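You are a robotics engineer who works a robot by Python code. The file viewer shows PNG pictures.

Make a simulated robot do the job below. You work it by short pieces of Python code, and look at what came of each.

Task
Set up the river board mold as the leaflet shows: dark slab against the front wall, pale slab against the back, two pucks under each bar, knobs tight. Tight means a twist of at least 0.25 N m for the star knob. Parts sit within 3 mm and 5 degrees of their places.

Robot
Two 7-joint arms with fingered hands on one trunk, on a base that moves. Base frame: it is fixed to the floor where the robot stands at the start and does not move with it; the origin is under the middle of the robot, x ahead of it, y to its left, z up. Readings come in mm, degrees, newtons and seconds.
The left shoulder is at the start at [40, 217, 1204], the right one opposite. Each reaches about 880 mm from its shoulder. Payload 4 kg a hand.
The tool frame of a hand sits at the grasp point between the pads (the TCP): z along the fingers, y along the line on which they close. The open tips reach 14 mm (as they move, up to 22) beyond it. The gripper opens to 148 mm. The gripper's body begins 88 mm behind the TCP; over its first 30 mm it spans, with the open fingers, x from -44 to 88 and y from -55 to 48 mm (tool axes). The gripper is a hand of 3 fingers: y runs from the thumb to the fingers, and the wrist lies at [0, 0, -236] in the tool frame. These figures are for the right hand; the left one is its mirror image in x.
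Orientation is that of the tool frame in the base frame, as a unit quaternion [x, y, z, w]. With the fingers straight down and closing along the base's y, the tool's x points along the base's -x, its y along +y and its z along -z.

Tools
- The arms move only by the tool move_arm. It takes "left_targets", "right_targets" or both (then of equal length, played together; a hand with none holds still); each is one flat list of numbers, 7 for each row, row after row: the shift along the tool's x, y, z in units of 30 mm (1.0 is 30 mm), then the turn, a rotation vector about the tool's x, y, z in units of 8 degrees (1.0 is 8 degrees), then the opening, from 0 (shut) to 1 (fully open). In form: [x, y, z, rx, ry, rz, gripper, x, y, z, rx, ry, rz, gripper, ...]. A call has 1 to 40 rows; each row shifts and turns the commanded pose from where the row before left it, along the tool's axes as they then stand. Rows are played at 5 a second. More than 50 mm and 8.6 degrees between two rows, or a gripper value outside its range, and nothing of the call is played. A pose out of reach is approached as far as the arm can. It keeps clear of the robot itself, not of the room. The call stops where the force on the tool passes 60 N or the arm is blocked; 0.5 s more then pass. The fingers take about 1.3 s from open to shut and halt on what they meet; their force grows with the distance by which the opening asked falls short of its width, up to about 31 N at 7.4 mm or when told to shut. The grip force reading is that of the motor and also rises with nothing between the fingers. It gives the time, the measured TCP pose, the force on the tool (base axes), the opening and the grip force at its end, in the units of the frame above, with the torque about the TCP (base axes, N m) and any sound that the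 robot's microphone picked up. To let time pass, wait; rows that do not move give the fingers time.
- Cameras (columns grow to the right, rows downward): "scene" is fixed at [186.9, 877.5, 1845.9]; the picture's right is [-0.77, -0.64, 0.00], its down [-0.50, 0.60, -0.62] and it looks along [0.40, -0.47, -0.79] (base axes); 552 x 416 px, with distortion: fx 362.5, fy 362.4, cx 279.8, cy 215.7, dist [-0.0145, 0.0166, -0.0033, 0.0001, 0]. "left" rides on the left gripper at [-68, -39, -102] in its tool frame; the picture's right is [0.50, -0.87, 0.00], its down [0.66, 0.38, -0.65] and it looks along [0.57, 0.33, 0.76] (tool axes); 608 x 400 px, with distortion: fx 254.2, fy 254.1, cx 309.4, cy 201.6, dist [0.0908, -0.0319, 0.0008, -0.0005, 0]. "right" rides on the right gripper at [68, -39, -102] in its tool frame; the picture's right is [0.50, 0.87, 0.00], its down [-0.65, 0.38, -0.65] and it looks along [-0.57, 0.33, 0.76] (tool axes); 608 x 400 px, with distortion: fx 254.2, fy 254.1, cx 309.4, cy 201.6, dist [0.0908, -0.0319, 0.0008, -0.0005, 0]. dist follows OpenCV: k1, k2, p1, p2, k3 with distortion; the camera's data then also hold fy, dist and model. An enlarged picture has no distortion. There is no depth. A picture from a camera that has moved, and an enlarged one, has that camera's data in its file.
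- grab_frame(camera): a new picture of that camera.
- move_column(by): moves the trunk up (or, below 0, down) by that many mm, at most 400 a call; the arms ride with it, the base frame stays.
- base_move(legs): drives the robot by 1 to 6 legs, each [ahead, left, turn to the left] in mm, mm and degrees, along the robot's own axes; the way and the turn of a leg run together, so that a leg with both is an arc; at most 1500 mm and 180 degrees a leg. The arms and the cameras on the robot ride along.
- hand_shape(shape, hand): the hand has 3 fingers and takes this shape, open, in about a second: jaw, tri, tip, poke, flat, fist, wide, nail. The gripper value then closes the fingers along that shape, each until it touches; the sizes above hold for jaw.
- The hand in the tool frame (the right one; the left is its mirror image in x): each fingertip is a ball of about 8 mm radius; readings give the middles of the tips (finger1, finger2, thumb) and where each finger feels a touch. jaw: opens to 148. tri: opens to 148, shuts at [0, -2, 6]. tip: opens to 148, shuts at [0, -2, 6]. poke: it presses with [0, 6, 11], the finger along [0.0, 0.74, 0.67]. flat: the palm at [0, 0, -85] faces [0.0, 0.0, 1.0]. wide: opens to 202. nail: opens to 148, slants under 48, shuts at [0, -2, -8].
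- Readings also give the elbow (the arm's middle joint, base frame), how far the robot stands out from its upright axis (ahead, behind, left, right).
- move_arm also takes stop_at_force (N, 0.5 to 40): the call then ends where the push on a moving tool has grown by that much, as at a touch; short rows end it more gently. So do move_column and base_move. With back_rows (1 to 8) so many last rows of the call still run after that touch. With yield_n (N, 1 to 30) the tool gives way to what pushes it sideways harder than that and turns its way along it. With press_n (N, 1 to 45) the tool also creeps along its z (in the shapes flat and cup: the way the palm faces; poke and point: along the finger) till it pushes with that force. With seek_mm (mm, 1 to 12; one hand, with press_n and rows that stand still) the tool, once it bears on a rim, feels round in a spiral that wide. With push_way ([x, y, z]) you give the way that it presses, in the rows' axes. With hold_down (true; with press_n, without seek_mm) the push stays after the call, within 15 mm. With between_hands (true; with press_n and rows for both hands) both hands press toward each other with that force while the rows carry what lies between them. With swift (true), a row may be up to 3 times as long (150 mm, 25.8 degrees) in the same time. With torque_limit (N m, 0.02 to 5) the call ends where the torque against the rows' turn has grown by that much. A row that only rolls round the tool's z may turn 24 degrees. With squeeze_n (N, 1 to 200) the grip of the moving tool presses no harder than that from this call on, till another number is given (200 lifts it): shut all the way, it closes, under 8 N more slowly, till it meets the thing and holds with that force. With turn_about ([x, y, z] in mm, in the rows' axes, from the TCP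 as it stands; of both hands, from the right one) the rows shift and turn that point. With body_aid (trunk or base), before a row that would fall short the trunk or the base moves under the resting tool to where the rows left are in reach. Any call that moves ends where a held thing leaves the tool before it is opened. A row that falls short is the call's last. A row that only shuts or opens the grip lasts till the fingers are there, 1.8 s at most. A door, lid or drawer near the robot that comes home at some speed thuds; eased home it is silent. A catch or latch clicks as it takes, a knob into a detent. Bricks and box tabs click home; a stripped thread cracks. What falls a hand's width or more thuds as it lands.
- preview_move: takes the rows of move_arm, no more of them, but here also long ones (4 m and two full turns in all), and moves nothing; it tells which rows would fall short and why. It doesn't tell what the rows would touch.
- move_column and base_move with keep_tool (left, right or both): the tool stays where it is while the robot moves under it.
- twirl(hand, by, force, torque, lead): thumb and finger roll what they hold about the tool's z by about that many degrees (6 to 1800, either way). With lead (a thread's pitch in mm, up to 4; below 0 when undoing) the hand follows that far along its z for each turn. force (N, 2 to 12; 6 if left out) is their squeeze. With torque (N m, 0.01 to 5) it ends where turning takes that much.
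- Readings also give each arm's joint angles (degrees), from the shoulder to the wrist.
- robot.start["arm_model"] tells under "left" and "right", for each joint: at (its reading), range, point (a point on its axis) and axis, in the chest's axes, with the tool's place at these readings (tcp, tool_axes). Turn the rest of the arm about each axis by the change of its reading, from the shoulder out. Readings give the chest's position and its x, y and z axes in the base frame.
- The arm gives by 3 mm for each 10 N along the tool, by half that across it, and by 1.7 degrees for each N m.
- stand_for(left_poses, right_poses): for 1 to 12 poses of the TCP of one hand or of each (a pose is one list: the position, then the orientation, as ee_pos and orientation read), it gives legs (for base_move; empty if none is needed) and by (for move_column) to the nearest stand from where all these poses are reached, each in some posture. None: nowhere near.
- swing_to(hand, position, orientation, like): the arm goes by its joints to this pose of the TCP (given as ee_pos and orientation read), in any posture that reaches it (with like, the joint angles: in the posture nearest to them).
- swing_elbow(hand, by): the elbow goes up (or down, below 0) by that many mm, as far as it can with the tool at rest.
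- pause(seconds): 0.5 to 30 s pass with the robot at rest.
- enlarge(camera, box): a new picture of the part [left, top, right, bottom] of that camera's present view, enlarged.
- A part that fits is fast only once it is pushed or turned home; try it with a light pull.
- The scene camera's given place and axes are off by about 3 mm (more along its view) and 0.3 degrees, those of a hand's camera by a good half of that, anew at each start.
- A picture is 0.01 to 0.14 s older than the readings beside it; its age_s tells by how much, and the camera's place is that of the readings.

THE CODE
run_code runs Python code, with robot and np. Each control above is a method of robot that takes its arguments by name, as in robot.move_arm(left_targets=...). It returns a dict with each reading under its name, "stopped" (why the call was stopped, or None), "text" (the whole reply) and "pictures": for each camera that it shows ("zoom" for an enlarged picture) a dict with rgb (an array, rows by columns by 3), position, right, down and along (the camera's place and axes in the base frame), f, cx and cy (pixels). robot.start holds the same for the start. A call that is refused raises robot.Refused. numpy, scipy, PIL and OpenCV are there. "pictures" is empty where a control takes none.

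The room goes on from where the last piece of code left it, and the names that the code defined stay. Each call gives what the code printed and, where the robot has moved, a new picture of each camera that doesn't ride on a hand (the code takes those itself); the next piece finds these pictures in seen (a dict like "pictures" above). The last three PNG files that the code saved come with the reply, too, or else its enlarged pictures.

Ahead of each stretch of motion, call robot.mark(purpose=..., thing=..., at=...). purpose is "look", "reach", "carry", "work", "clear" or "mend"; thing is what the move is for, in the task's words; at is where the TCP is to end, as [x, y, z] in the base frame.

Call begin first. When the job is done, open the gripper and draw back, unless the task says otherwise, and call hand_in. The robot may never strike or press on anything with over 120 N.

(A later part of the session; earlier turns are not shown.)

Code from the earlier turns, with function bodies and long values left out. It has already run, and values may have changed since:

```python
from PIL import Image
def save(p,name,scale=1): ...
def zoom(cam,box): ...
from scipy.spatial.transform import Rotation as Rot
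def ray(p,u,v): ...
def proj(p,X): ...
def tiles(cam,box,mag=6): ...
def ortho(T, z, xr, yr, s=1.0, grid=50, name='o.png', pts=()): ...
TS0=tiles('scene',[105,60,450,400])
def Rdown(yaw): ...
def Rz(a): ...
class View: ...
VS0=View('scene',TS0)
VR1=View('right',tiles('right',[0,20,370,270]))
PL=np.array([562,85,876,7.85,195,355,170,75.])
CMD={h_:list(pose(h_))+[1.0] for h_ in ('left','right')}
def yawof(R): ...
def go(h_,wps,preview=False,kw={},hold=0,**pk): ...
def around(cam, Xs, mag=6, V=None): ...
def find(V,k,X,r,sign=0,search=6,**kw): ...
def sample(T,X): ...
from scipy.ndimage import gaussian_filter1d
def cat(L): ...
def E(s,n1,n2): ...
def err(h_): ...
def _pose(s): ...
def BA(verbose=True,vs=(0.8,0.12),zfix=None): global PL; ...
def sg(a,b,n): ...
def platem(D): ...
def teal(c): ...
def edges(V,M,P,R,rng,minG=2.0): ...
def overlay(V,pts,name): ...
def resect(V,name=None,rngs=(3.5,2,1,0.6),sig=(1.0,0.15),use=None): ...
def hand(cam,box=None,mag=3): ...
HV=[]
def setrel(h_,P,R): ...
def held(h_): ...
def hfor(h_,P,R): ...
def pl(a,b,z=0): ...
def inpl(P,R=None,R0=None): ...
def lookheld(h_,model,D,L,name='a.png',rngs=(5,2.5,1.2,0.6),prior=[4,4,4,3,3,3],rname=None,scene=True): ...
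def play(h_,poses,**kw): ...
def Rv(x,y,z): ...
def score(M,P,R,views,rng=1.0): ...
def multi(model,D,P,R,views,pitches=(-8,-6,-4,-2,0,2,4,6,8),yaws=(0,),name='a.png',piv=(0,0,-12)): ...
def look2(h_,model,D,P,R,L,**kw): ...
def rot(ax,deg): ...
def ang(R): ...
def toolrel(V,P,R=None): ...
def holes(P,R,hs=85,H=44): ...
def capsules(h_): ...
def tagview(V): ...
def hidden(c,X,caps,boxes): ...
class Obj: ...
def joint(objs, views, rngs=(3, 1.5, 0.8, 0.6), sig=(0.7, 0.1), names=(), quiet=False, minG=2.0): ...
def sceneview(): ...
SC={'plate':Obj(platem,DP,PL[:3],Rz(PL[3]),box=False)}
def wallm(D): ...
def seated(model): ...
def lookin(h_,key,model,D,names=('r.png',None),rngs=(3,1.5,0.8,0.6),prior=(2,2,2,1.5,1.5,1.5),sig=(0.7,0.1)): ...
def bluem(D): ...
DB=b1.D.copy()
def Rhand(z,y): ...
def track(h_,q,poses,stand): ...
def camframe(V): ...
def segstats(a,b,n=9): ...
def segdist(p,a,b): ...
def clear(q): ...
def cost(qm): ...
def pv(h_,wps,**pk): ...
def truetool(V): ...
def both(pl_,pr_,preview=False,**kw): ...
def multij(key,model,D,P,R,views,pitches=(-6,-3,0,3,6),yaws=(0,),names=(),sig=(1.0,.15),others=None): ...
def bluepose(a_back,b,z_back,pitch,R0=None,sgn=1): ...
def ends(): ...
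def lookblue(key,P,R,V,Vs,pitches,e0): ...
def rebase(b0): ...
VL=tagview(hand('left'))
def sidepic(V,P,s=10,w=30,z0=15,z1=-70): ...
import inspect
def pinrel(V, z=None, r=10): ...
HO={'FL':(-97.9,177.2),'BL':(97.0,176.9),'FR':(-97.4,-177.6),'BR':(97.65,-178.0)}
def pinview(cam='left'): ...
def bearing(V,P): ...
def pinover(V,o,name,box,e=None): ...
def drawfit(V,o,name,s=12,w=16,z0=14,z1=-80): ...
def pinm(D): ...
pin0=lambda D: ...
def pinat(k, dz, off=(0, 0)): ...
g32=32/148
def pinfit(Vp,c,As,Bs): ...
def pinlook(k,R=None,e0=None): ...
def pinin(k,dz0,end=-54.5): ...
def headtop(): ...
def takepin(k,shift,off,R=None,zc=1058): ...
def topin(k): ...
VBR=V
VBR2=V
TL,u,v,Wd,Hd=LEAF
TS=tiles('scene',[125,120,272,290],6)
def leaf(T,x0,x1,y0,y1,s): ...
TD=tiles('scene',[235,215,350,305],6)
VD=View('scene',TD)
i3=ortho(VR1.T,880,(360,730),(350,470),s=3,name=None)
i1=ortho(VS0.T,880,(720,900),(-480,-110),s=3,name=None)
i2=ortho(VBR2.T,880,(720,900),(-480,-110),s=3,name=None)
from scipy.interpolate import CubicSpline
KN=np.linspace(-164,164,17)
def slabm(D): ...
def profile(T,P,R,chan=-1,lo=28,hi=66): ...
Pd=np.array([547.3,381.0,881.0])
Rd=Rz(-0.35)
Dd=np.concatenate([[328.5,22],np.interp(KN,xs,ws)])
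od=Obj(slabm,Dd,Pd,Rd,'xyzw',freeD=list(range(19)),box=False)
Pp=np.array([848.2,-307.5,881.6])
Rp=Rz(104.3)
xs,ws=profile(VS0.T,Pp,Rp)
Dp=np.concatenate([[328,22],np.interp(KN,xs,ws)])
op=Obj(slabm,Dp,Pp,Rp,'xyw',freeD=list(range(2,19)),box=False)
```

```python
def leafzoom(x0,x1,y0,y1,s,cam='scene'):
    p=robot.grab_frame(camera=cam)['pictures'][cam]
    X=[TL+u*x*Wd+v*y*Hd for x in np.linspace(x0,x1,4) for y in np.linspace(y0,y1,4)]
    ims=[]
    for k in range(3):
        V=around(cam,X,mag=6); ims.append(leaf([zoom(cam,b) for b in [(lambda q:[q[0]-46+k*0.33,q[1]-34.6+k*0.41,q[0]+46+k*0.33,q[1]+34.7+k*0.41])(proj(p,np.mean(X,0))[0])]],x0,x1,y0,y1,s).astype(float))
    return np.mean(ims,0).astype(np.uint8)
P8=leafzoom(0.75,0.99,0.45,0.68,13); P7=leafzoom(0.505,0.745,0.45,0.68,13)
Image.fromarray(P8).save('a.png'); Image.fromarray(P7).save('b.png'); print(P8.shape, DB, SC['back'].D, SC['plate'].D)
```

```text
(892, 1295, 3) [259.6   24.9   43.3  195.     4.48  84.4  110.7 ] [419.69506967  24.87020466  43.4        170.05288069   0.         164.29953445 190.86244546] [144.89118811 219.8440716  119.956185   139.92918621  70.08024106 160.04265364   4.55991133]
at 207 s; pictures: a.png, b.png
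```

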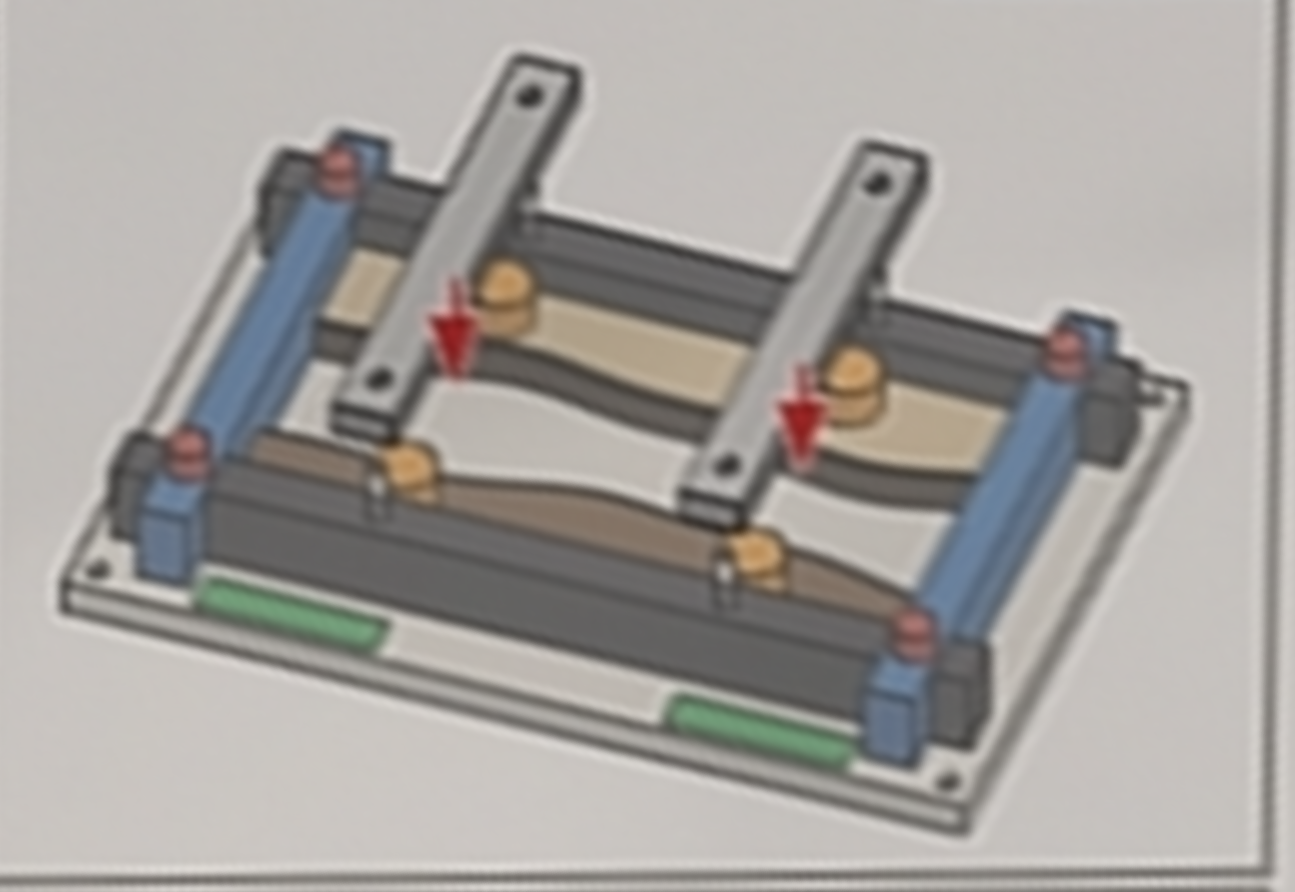

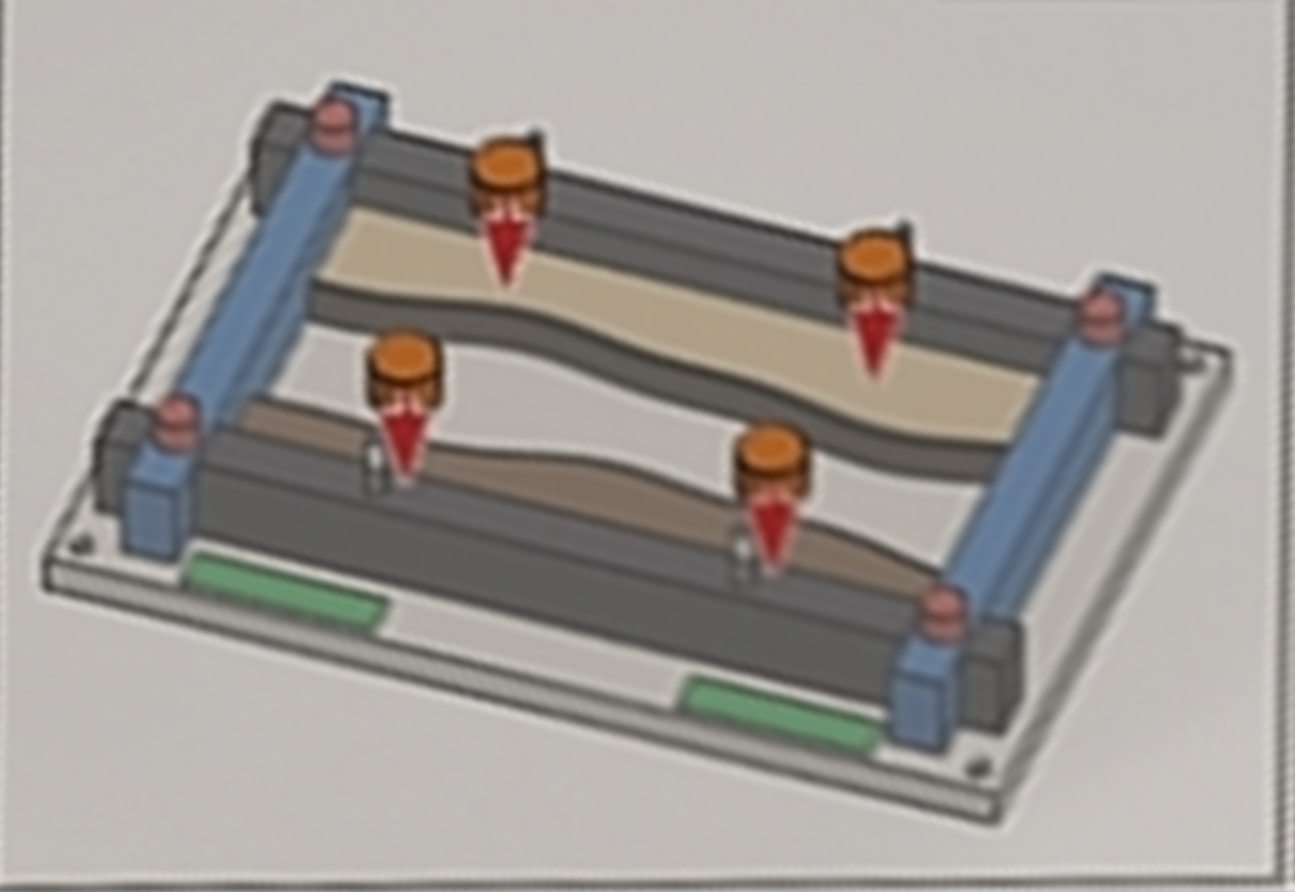

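```python
csd=CubicSpline(KN,od.D[2:]); csp=CubicSpline(KN,op.D[2:]); x=np.linspace(-164,164,329)
print('centroid',(x*csd(x)).sum()/csd(x).sum(),(x*csp(x)).sum()/csp(x).sum())
robot.mark(purpose='clear',thing='red pin',at=[683,-77,990])
P0=CMD['left'][0].copy()
play('left',[[P0+[0,0,0.5],CMD['left'][1],g32],[P0+[0,0,1.5],CMD['left'][1],g32]])
G=od.P+od.R@np.array([1.5,14.5,-3]); Rg=Rdown(yawof(od.R)+180); t=G-np.array([3,-5,-1.])+[0,0,1]
w=[(P0+[0,0,70],None,g32),(t+[0,0,120],Rg,108/148),(t,Rg,108/148)]
print(t,pv('left',w,v=44,v0=8,v1=5,acc=11,blend=40))
robot.mark(purpose='reach',thing='dark slab',at=list(G.round()))
go('left',w,v=44,v0=8,v1=5,acc=11,blend=40)
V=tagview(hand('left')); V.err=np.array([1,2.5,-2.5,-.2,0,0]); save(V.full,'l.png',1.5)
od.free=''; od.freeD=[]
joint(dict(SC,d=od),[V],rngs=(4,2,1),sig=(2,.2),names=('l.png',)); pt,Rt=truetool(V); print('true-cmd',pt-CMD['left'][0],'slab in tool',toolrel(V,od.P),yawof(Rt)-yawof(od.R))
VS=sceneview()
for k in HO: c=find(VS,'pin',pl(*HO[k],59.4),10,0,3,keep=False); print(k,inpl(c,np.eye(3))[0])
```

```text
centroid 2.6582305647457853 -4.999976682783922
left t 208.8 P [682.4 -76.  938. ] yaw 188.35 zdir [-0.83  0.26] err [-1.6 -6.   1.3] F [-0.9, -0.1, 2.0] M [0.04, -0.05, 0.0] open 32.5 grip 0.0 
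   tips [[-20.6, 12.2, 5.8], [22.1, 12.1, 6.6], [0.3, -24.6, 6.1]] q [83.5, -19.1, -83.0, 47.7, -137.7, 113.7, 28.5] elb [507.6, 145.9, 1168.2] stopped None
   | left_touch: [-, -, [2.0, -27.3, 15.1]] | left joints allow a turn about the tool's z of: [200.0, -150.0]
[545.25057259 400.71550264 880.60288285] (20, 'every row is in reach')
left t 214.0 P [549.4 396.5 880.5] yaw 269.31 zdir [-0.   -0.11] err [ 4.1 -4.2 -0.1] F [-0.6, -0.4, -0.2] M [0.03, 0.01, 0.01] open 104.0 grip 0.1 
   tips [[-53.4, 31.0, 6.3], [53.3, 31.8, 6.4], [0.8, -61.8, 6.3]] q [61.0, 56.0, -66.7, 109.0, -143.5, 114.8, 92.1] elb [314.6, 554.5, 1107.1] stopped None
   | left joints allow a turn about the tool's z of: [280.0, -90.0]
  view err [[0.67, 2.75, -3.14, -0.19, -0.25, 0.01]] [('l', 'plate', 9, 7), ('l', 'back', 18, 13), ('l', 'blueL', 12, 10), ('l', 'blueR', 5, 5), ('l', 'd', 67, 61)]
true-cmd [ 5.55162094 -3.72317466  1.14735709] slab in tool [-3.96 15.81  0.18] 179.68420507486147
scene pin [438.92 247.49 937.02] r 9.87 e 0.124 
FL [-97.86 177.44  59.4 ]
scene pin [630.54 275.09 937.02] r 10.02 e 0.293 REJ
BL [ 95.73 178.21  59.4 ]
scene pin [ 490.17 -103.38  937.02] r 10.01 e 0.15 
FR [ -95.76 -177.14   59.4 ]
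scene pin [683.45 -76.13 937.02] r 9.99 e 0.131 
BR [  99.43 -176.95   59.4 ]
at 214 s; pictures: scene, l.png
```

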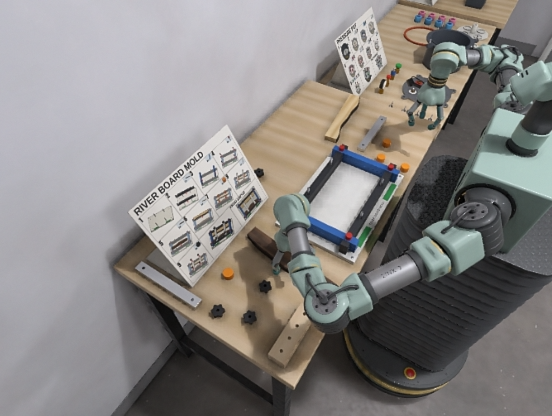

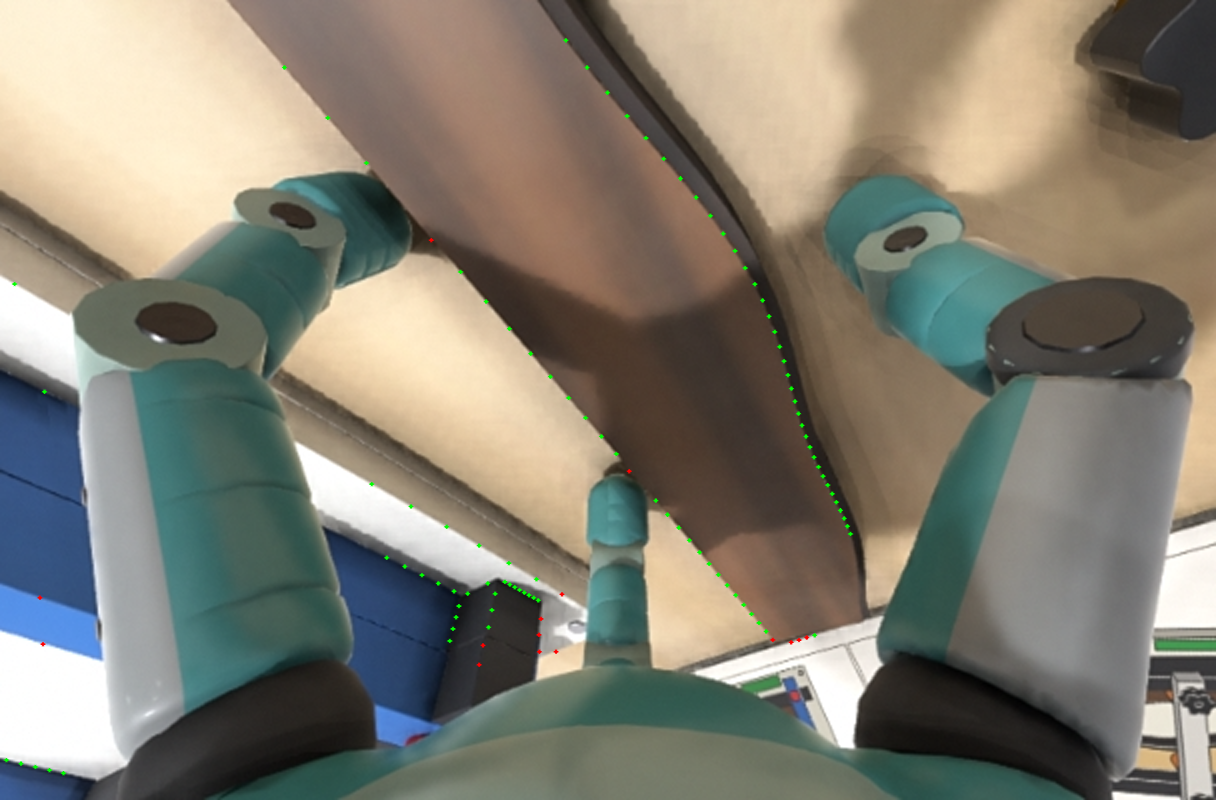

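```python
P0=CMD['left'][0]+[-1.3,-1.5,-2.5]; R0=CMD['left'][1]
play('left',[[P0,R0,0.6],[P0,R0,0]]+[[P0,R0,0]]*3)
V=tagview(hand('left')); V.err=HV[-2].err.copy(); od.free='xyzrpw'; od.prior=np.array([3,3,1,1,.5,2.])
joint(dict(SC,d=od),[V,sceneview()],rngs=(3,2,1,.6),sig=(1,.1),names=('l.png',)); pt,Rt=truetool(V); print('true-cmd',pt-CMD['left'][0],'slab in tool',toolrel(V,od.P),yawof(Rt)-yawof(od.R))
```

```text
left t 216.7 P [547.8 395.7 877.3] yaw 269.43 zdir [-0.   -0.11] err [ 3.8 -3.5 -0.8] F [0.2, -0.4, -0.3] M [0.04, -0.05, 0.02] open 60.4 grip 31.0 
   tips [[-7.2, 17.0, -2.5], [9.8, 16.2, -0.1], [0.4, -47.8, 5.5]] q [60.6, 56.0, -66.7, 109.4, -143.7, 114.5, 92.6] elb [317.0, 554.7, 1106.1] stopped None
   | left_mean force: [-0.3, -0.49, -0.15] | left_touch: [[-5.9, 12.3, 2.2], [10.3, 12.4, 3.2], [0.3, -44.0, 6.1]] | right_mean force: [-0.24, -0.1, -0.01] | left joints allow a turn about the tool's z of: [280.0, -90.0]
d [ 28.49 296.4    5.96] [-6.74 -0.04 -0.27]  sd [0.67 0.26 0.25 0.91 0.13 0.09]
  view err [[0.38, 2.14, -1.38, -0.24, -0.12, -0.05]] [('l', 'plate', 6, 6), ('l', 'back', 15, 14), ('l', 'blueL', 17, 17), ('l', 'blueR', 8, 8), ('l', 'd', 52, 50), ('s', 'plate', 91, 88), ('s', 'back', 52, 24), ('s', 'front', 113, 56), ('s', 'blueL', 56, 26), ('s', 'blueR', 88, 31)]
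true-cmd [ 5.69369614 -4.80026716  0.35780668] slab in tool [-2.   11.63 -5.1 ] 178.34373969481632
at 217 s; pictures: scene, l.png
```

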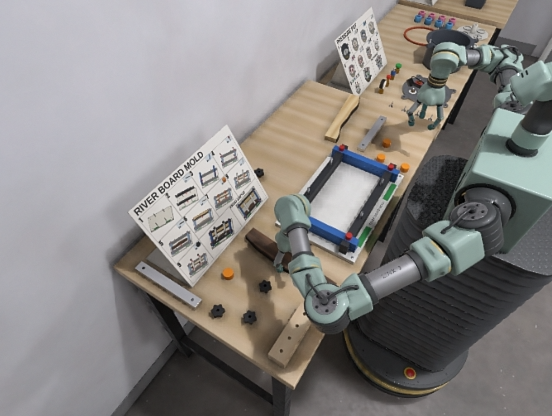

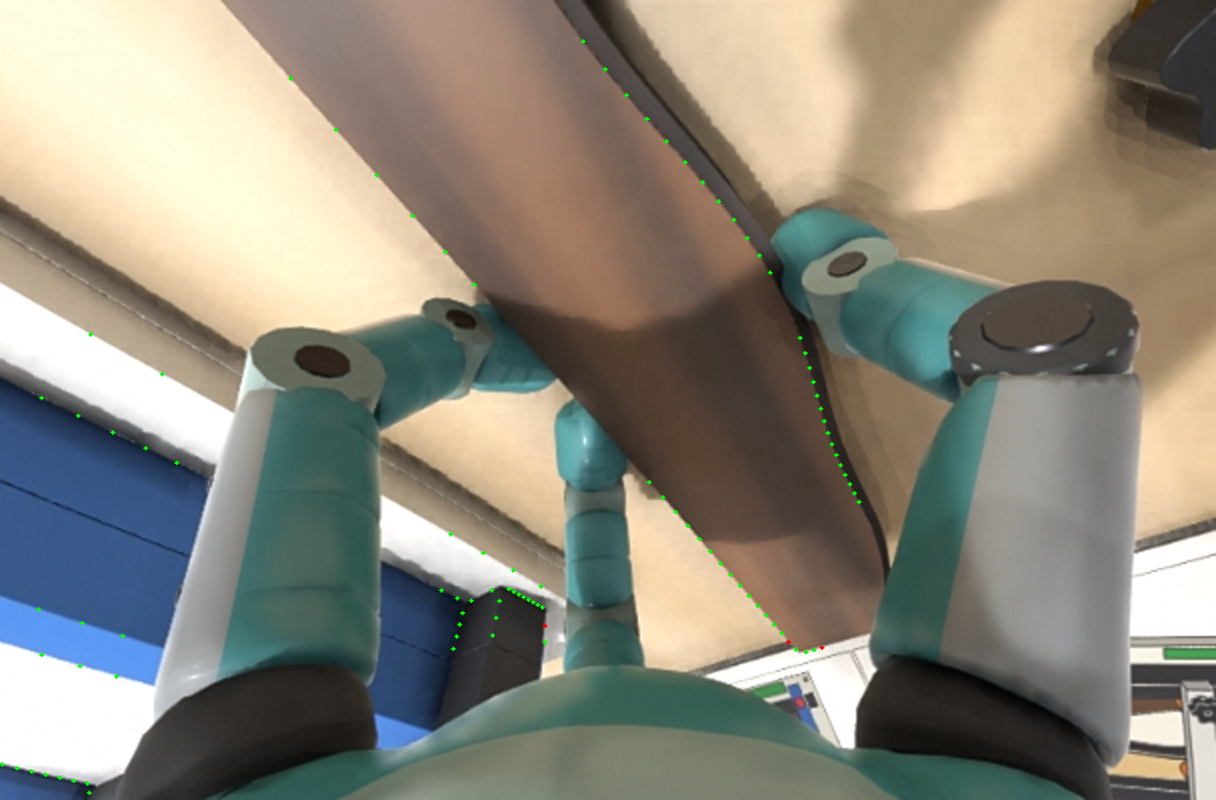

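```python
setrel('left',od.P,od.R); RD=Rz(PL[3]-90)
P0=CMD['left'][0].copy(); Pc,Rc=hfor('left',pl(-50,0,80),RD)
w=[(P0+[0,0,120],None,0),(Pc+[0,0,45],Rc,0),(Pc,Rc,0)]
print(Pc,yawof(Rc),pv('left',w,v=34,w=6,v0=5,v1=5,acc=7,blend=35))
robot.mark(purpose='carry',thing='dark slab',at=list((Pc-[0,0,58]).round()))
go('left',w,v=34,w=6,v0=5,v1=5,acc=7,blend=35,hold=2)
V=tagview(hand('left')); V.err=np.array([1,2.5,-2.5,-.2,0,0]); VS=sceneview(); save(V.full,'l.png',2)
z=zoom('scene',[262,135,412,270]); save(z,'s.png',1.8)
```

```text
rel [ 3.7  16.38 -5.47]
[526.81520938  83.90124395 952.22911341] 186.38557249693628 (24, 'every row is in reach')
left t 222.3 P [526.6  78.  952.5] yaw 185.84 zdir [0.24 0.09] err [-0.2 -5.9  0.3] F [0.1, -0.3, -1.8] M [0.03, 0.06, 0.01] open 59.1 grip 31.0 
   tips [[-6.0, 14.4, 0.5], [13.4, 14.1, 0.5], [0.3, -51.7, 4.8]] q [81.7, 14.7, -83.5, 115.9, -137.0, 120.3, 56.6] elb [500.6, 356.9, 1158.2] stopped None
   | left_mean force: [0.0, -0.26, -2.29] | left_touch: [[-5.6, 10.2, 2.3], [13.0, 9.0, 4.5], [-0.8, -46.6, 5.0]] | right_mean force: [-0.1, -0.16, 0.29] | left joints allow a turn about the tool's z of: [250.0, -130.0]
at 222 s; pictures: scene, l.png, s.png
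```

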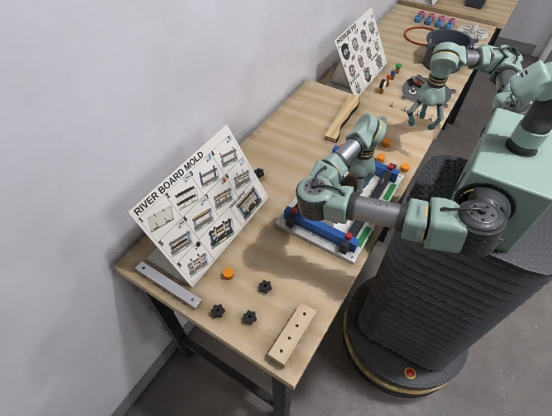

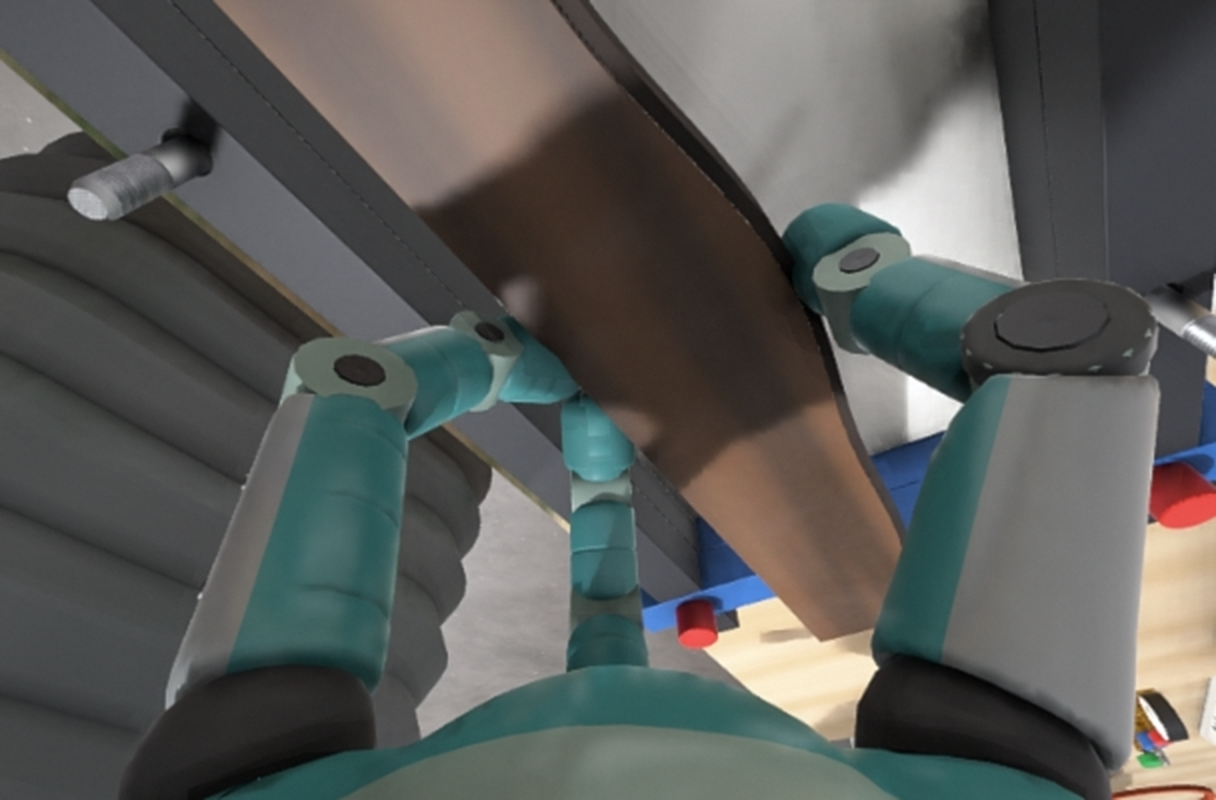

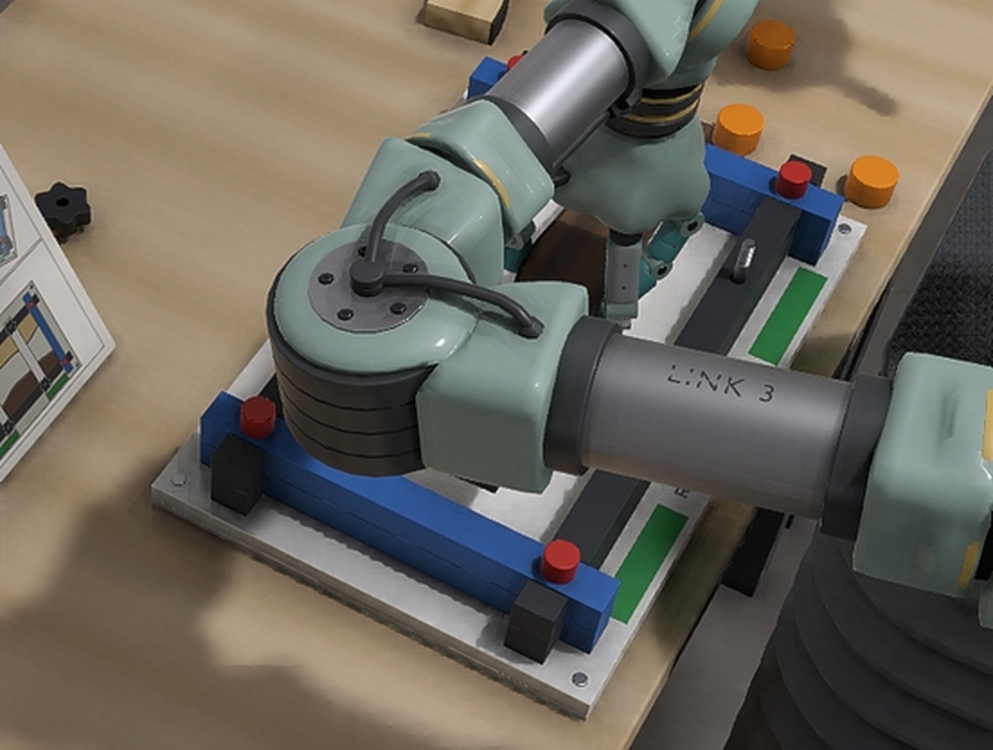

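```python
VSf=[v for v in [VS]][0]
for k in('back','front','blueL','blueR'): print(k,*inpl(SC[k].P,SC[k].R))
joint(SC,[V],rngs=(4,2,1),sig=(2,.2),quiet=True); V.fixed=True
def fitslab(o,views,P,R,pitches=(-3,0,3),yaws=(-3,0,3),piv=(0,28,-10)):
    best=[]; piv=np.array(piv,float)
    for a in pitches:
      for b in yaws:
        R2=R@Rv(0,a,b); q=Obj(slabm,o.D,P+R@piv-R2@piv,R2,'xyzrpw',prior=[4,4,4,2,3,3],box=False)
        joint(dict(b=q),views,rngs=(4,2,1),quiet=True); best.append((score(slabm(o.D),q.P,q.R,views),q))
    best.sort(key=lambda x:-x[0])
    for s,q in best[:3]: print(round(s,1),*inpl(q.P,q.R))
    return best[0][1]
def slabends(q):
    cs=CubicSpline(KN,q.D[2:])
    for s in(-1,1): print(' end',s,[inpl(q.P+q.R@np.array([s*164,y,-22]),np.eye(3))[0].tolist() for y in (0,float(cs(s*164))+2)])
P,R=held('left'); pt,Rt=truetool(V); P=pt+Rt@np.array([-2,9,-4.])
q=fitslab(od,[V],P,R); V.fixed=False
joint(dict(SC,d=q),[V,VS],rngs=(2,1,.6),sig=(2,.2),names=('l.png','s.png')); slabends(q); print(toolrel(V,q.P))
```

```text
back [97.24 -0.52 43.4 ] [90.12  0.    0.  ]
front [-97.72  -0.23  43.4 ] [90.01  0.    0.  ]
blueL [ -0.88 176.79  43.4 ] [-0.12  0.    0.  ]
blueR [   0.17 -177.83   43.4 ] [179.79   0.     0.  ]
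51.4 [-41.05   5.74  83.06] [-89.49   2.68  -0.96]
50.5 [-40.99   5.6   83.14] [-89.54   2.77  -1.18]
49.3 [-40.9   -6.27  82.58] [-87.39  -1.26   1.12]
d [-40.72   4.23  83.83] [-89.87   3.41  -2.54]  sd [0.27 0.12 0.17 0.74 0.09 0.05]
  view err [[0.92, 1.99, -2.17, -0.34, -0.21, 0.1]] [('l', 'plate', 6, 3), ('l', 'back', 35, 30), ('l', 'front', 47, 31), ('l', 'blueR', 50, 29), ('l', 'd', 43, 38), ('s', 'plate', 62, 53), ('s', 'back', 35, 12), ('s', 'front', 91, 36), ('s', 'blueL', 104, 62), ('s', 'blueR', 32, 20), ('s', 'd', 4, 4)]
 end -1 [[-42.07, 169.24, 71.63], [0.86, 169.45, 69.72]]
 end 1 [[-41.33, -158.18, 52.14], [-2.19, -157.99, 50.41]]
[-7.13  7.47 -7.57]
at 222 s; pictures: l.png, s.png
```

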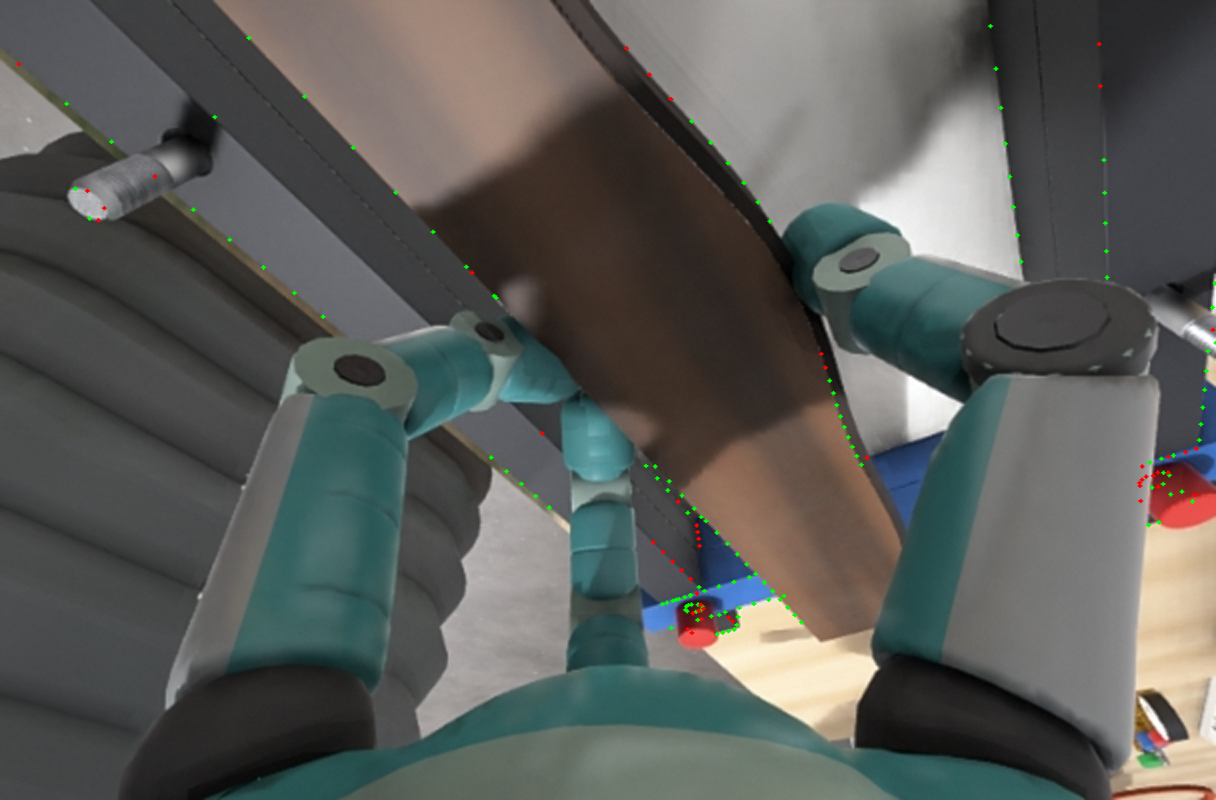

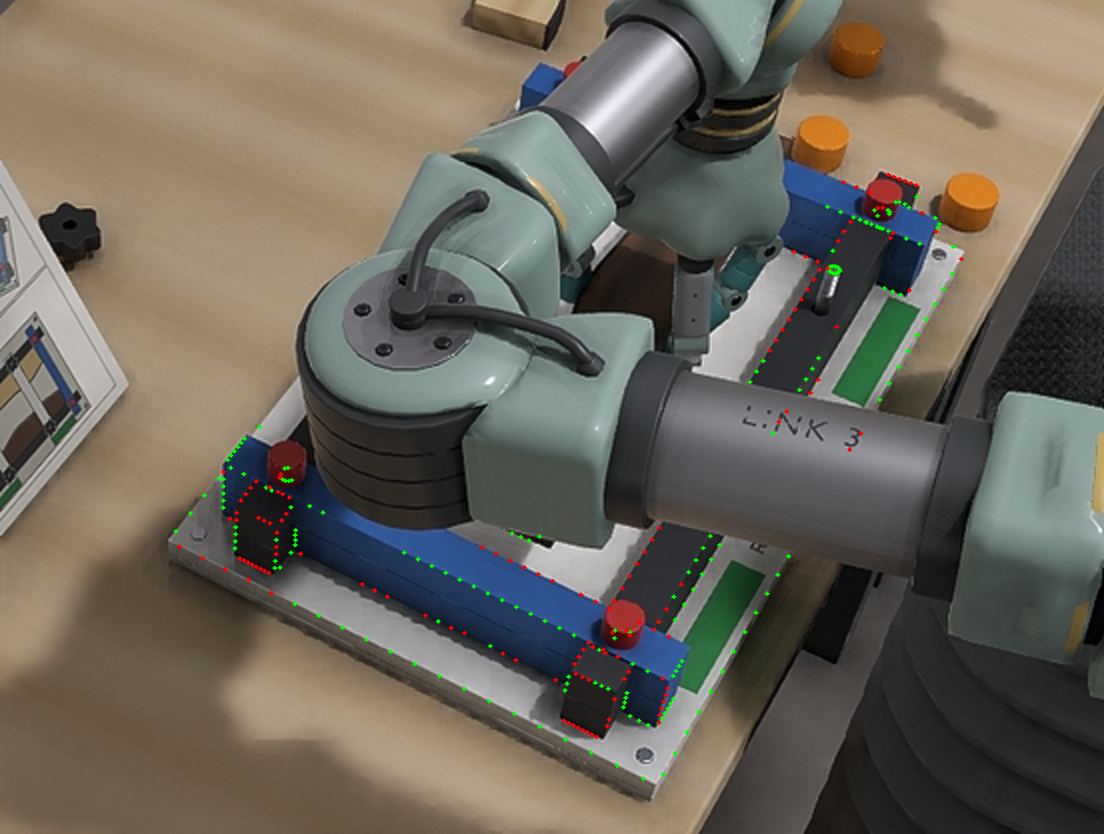

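```python
z1=zoom('left',[380,285,460,335]); save(z1,'a.png',1.5)
z2=zoom('scene',[322,212,346,230]); save(z2,'b.png',1.5)
for k in('back','front','blueL','blueR'): SC[k].free='xyw'; SC[k].prior=np.array([1,1,1,1,1,.3])
Vprev=HV[-2]; 
V.err=np.array([1,2.5,-2.5,-.2,0,0]); 
VSa=VS
joint(SC,[V,VS],rngs=(2,1.2,.7),sig=(2,.2))
for k in SC: SC[k].free=''
print(V.err)
```

```text
back [98.28 -0.12 43.4 ] [90.53  0.    0.  ]  sd [0.1  0.1  0.03]
front [-97.53   0.17  43.4 ] [90.25  0.    0.  ]  sd [0.08 0.04 0.02]
blueL [ -0.73 177.31  43.4 ] [-0.1  0.   0. ]  sd [0.06 0.05 0.04]
blueR [   1.   -177.13   43.4 ] [179.91   0.     0.  ]  sd [0.07 0.14 0.08]
  view err [[0.21, 2.0, -3.32, -0.17, 0.07, -0.09]] [('l', 'plate', 12, 12), ('l', 'back', 37, 32), ('l', 'front', 50, 30), ('l', 'blueR', 45, 29), ('s', 'plate', 62, 53), ('s', 'back', 36, 34), ('s', 'front', 121, 98), ('s', 'blueL', 120, 102), ('s', 'blueR', 53, 45)]
[ 0.2102698   2.00026833 -3.31822549 -0.16914852  0.07378779 -0.08710633]
at 222 s; pictures: a.png, b.png
```

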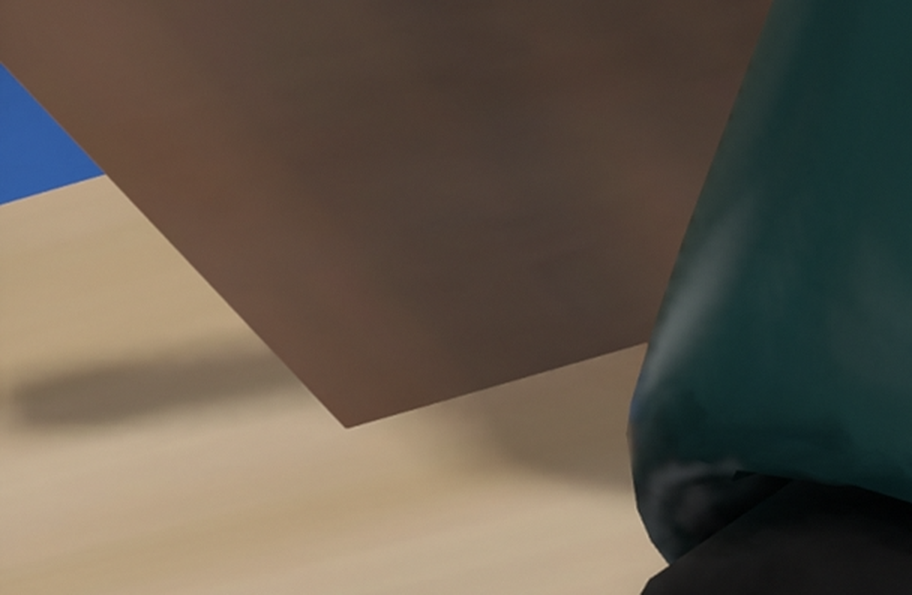

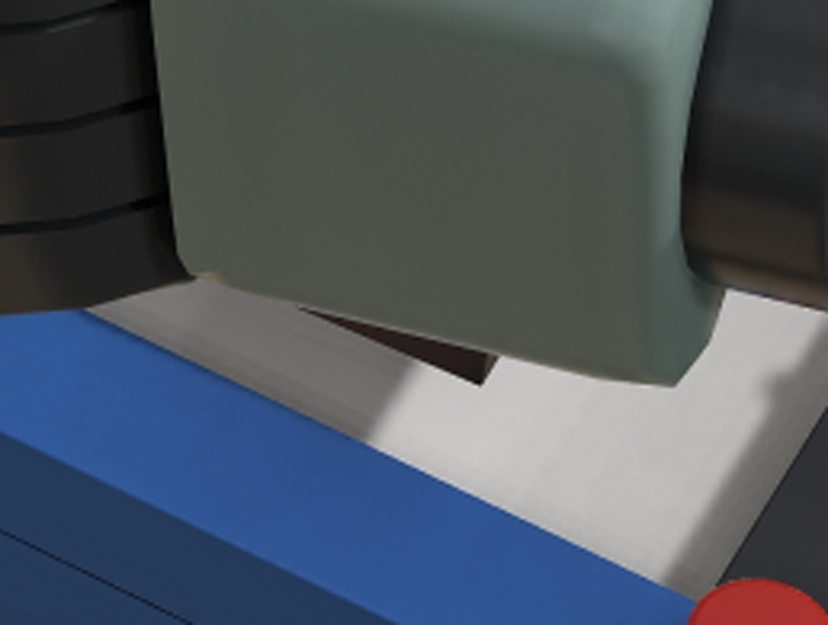

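```python
def rayof(V,z,px,scale=1.5):
    W=View(V.cam,[z]); W.err=V.err.copy(); p=W.T[0]; return np.array(p['position']),np.array(ray(p,(px[0]+.5)/scale-.5,(px[1]+.5)/scale-.5) if len(inspect.signature(ray).parameters)==3 else ray(p,((px[0]+.5)/scale-.5,(px[1]+.5)/scale-.5)))
r1=rayof(V,z1,(346,428)); r2=rayof(VS,z2,(483,385)); print(r1,r2)
```

```text
(array([ 558.86716251,  150.32795173, 1056.74427638]), array([[ 558.86716251,  150.32795173, 1056.74427638],
       [  -0.04324929,   -0.91940622,   -0.39092415]])) (array([ 188.27217117,  874.22044222, 1846.05107411]), array([[ 188.27217117,  874.22044222, 1846.05107411],
       [   0.26274859,   -0.554163  ,   -0.78985223]]))
at 222 s; pictures: none, as the robot has not moved
```

```python
def rayof(V,z,px,scale=1.5):
    W=View(V.cam,[z]); W.err=V.err.copy(); return ray(W.T[0],(px[0]+.5)/scale-.5,(px[1]+.5)/scale-.5)
r1=rayof(V,z1,(346,428)); r2=rayof(VS,z2,(483,385))
def slab2(o,views,r1,X1,r2,X2,zs,rolls,R0):
    out=[]
    for z in zs:
        A=r1[0]+r1[1]*(PL[2]+z-r1[0][2])/r1[1][2]; L=np.linalg.norm(X1-X2)
        d=r2[0]-A; bq=d@r2[1]; disc=bq*bq-(d@d-L*L)
        if disc<0: continue
        B=min([r2[0]+r2[1]*(-bq+s*np.sqrt(disc)) for s in(-1,1)],key=lambda b:abs(b[2]-A[2]))
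        for ro in rolls:
            v0=R0@Rv(ro,0,0)@(X1-X2)/L; v1=(A-B)/L; ax=np.cross(v0,v1); R=Rot.from_rotvec(ax/np.linalg.norm(ax)*np.arcsin(np.linalg.norm(ax))).as_matrix()@R0@Rv(ro,0,0)
            q=Obj(slabm,o.D,A-R@X1,R,'xyzrpw',prior=[2,2,2,2,1,1],box=False); out.append((score(slabm(o.D),q.P,q.R,views),q))
    out.sort(key=lambda x:-x[0])
    for s,q in out[:5]: print(round(s,1),*inpl(q.P,q.R))
    return out[0][1]
q=slab2(od,[V],r1,np.array([164,0,0.]),r2,np.array([-164,0,-22.]),np.arange(70,84,0.25),np.arange(-5,5,1.),RD)
V.fixed=True; joint(dict(d=q),[V,VS],rngs=(1,.6,.4),names=('l.png',)); slabends(q); print(toolrel(V,q.P))
```

```text
63.6 [-41.96  -3.78  80.76] [-88.01   0.7   -2.12]
62.8 [-41.92  -4.35  80.23] [-88.07   0.61  -2.12]
61.6 [-41.77  -3.77  80.75] [-88.08   0.7   -3.12]
61.2 [-42.11  -4.35  80.24] [-88.     0.61  -1.12]
61.2 [-42.    -3.21  81.29] [-87.96   0.8   -2.12]
d [-41.93  -3.76  80.72] [-88.03   0.65  -1.89]  sd [0.2  0.04 0.12 0.48 0.08 0.04]
  view err [] [('l', 'd', 47, 46), ('s', 'd', 9, 8)]
 end -1 [[-48.31, 160.36, 60.59], [-5.39, 161.85, 59.17]]
 end 1 [[-37.02, -167.43, 56.89], [2.11, -166.07, 55.6]]
[ 1.8   8.81 -3.83]
at 222 s; pictures: l.png
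```

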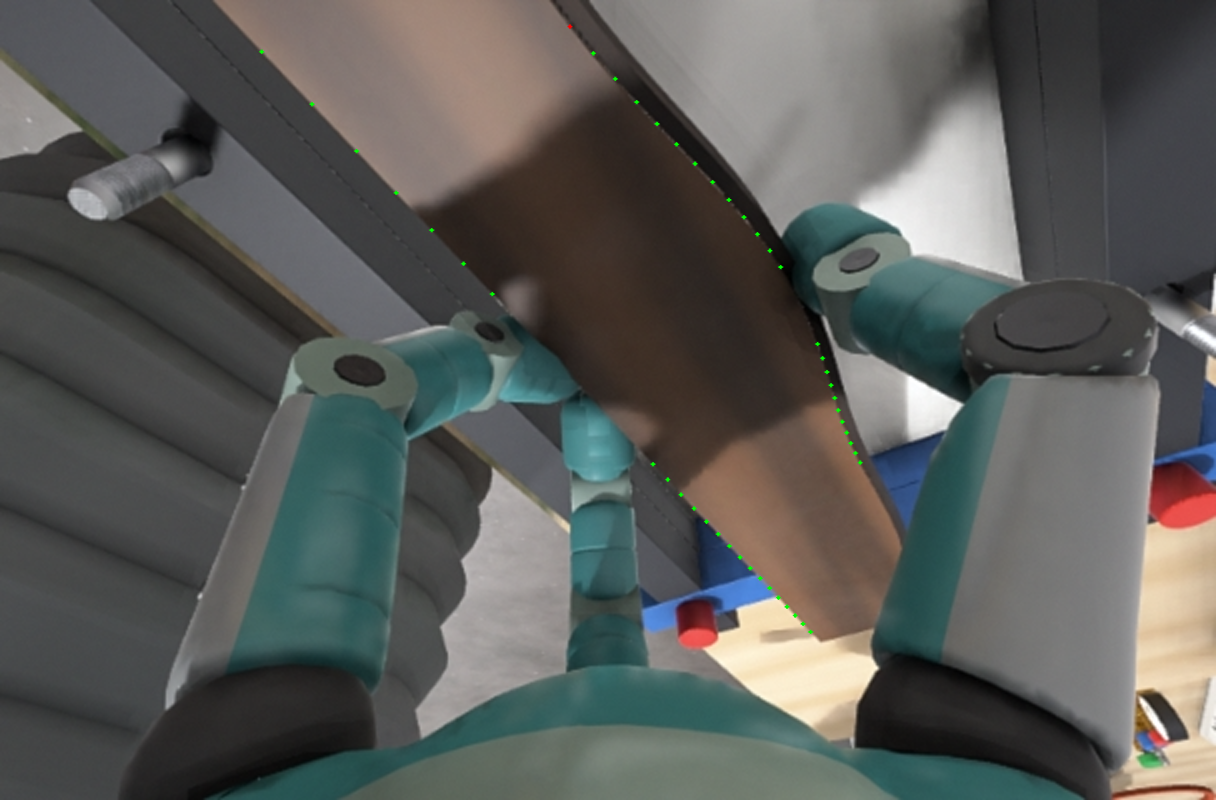

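```python
setrel('left',q.P,q.R); Pc,Rc=hfor('left',pl(-50,0.1,69),RD)
go('left',[(Pc,Rc,0)],v=7,w=1.2,v0=4,v1=3,acc=3,hold=2)
def lookslab(h_,o,e0=None,extra_=()):
    V=tagview(hand(h_)); V.err=(HV[-2].err if e0 is None else np.array(e0,float)).copy(); VS=sceneview()
    joint(SC,[V],rngs=(3,1.5,.8),sig=(2,.2),quiet=True); V.fixed=True; occ=V.occ; V.occ=[]; VS.occ=[]
    P,R=held(h_); best=[]; piv=np.array([0,28,-10.])
    for db in(-2,-1,0,1,2):
      for a in (-1,-.5,0,.5,1):
        R2=R@Rv(0,a,0); q=Obj(slabm,o.D,P+R@piv-R2@piv+R[:,0]*db,R2,'xyzrpw',prior=[3,3,3,2,2,2],box=False)
        joint(dict(b=q),[V,VS]+list(extra_),rngs=(2,1,.5),quiet=True); best.append((score(slabm(o.D),q.P,q.R,[V,VS]+list(extra_)),q))
    best.sort(key=lambda x:-x[0])
    for s,q in best[:4]: print(round(s,1),*inpl(q.P,q.R))
    q=best[0][1]; joint(dict(d=q),[V,VS]+list(extra_),rngs=(.6,.4),names=('l.png','s.png')); slabends(q); print(V.err.round(2),toolrel(V,q.P)); V.occ=occ; return q,V,VS
q,V,VS=lookslab('left',od)
z2=zoom('scene',[318,210,350,234]); save(z2,'b.png',1.3)
```

```text
rel [ 7.23  8.21 -6.16]
left t 224.1 P [519.7  80.5 941.9] yaw 183.82 zdir [ 2.12 -0.42] err [ 0.9 -5.8  1.2] F [-0.6, -0.5, -2.8] M [0.01, 0.04, -0.01] open 59.1 grip 31.3 
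   tips [[-6.0, 14.4, 0.5], [13.4, 14.1, 0.5], [0.3, -51.7, 4.8]] q [80.4, 15.4, -84.7, 119.5, -139.5, 119.0, 57.9] elb [495.9, 360.3, 1148.4] stopped None
   | left_mean force: [-0.55, 0.21, -2.33] | left_touch: [[-5.9, 10.0, 1.8], [12.8, 8.7, 4.1], [0.3, -46.9, 5.2]] | right_mean force: [-0.52, -0.25, 0.21] | left joints allow a turn about the tool's z of: [250.0, -130.0]
104.3 [-50.68  -0.62  69.05] [-89.96  -0.05  -0.64]
103.9 [-50.68  -0.64  69.04] [-89.97  -0.06  -0.66]
103.8 [-50.68  -0.63  69.04] [-89.97  -0.05  -0.62]
103.7 [-50.67  -0.64  69.03] [-89.97  -0.06  -0.66]
d [-50.68  -0.65  69.  ] [-89.96  -0.06  -0.63]  sd [0.14 0.03 0.12 0.29 0.04 0.02]
  view err [] [('l', 'd', 64, 61), ('s', 'd', 39, 34)]
 end -1 [[-51.02, 163.33, 46.84], [-8.05, 163.35, 46.36]]
 end 1 [[-50.82, -164.67, 47.17], [-11.64, -164.65, 46.74]]
[ 0.55  3.21 -1.86 -0.09  0.18 -0.06] [ 1.84  8.81 -3.87]
at 224 s; pictures: scene, l.png, s.png, b.png
```

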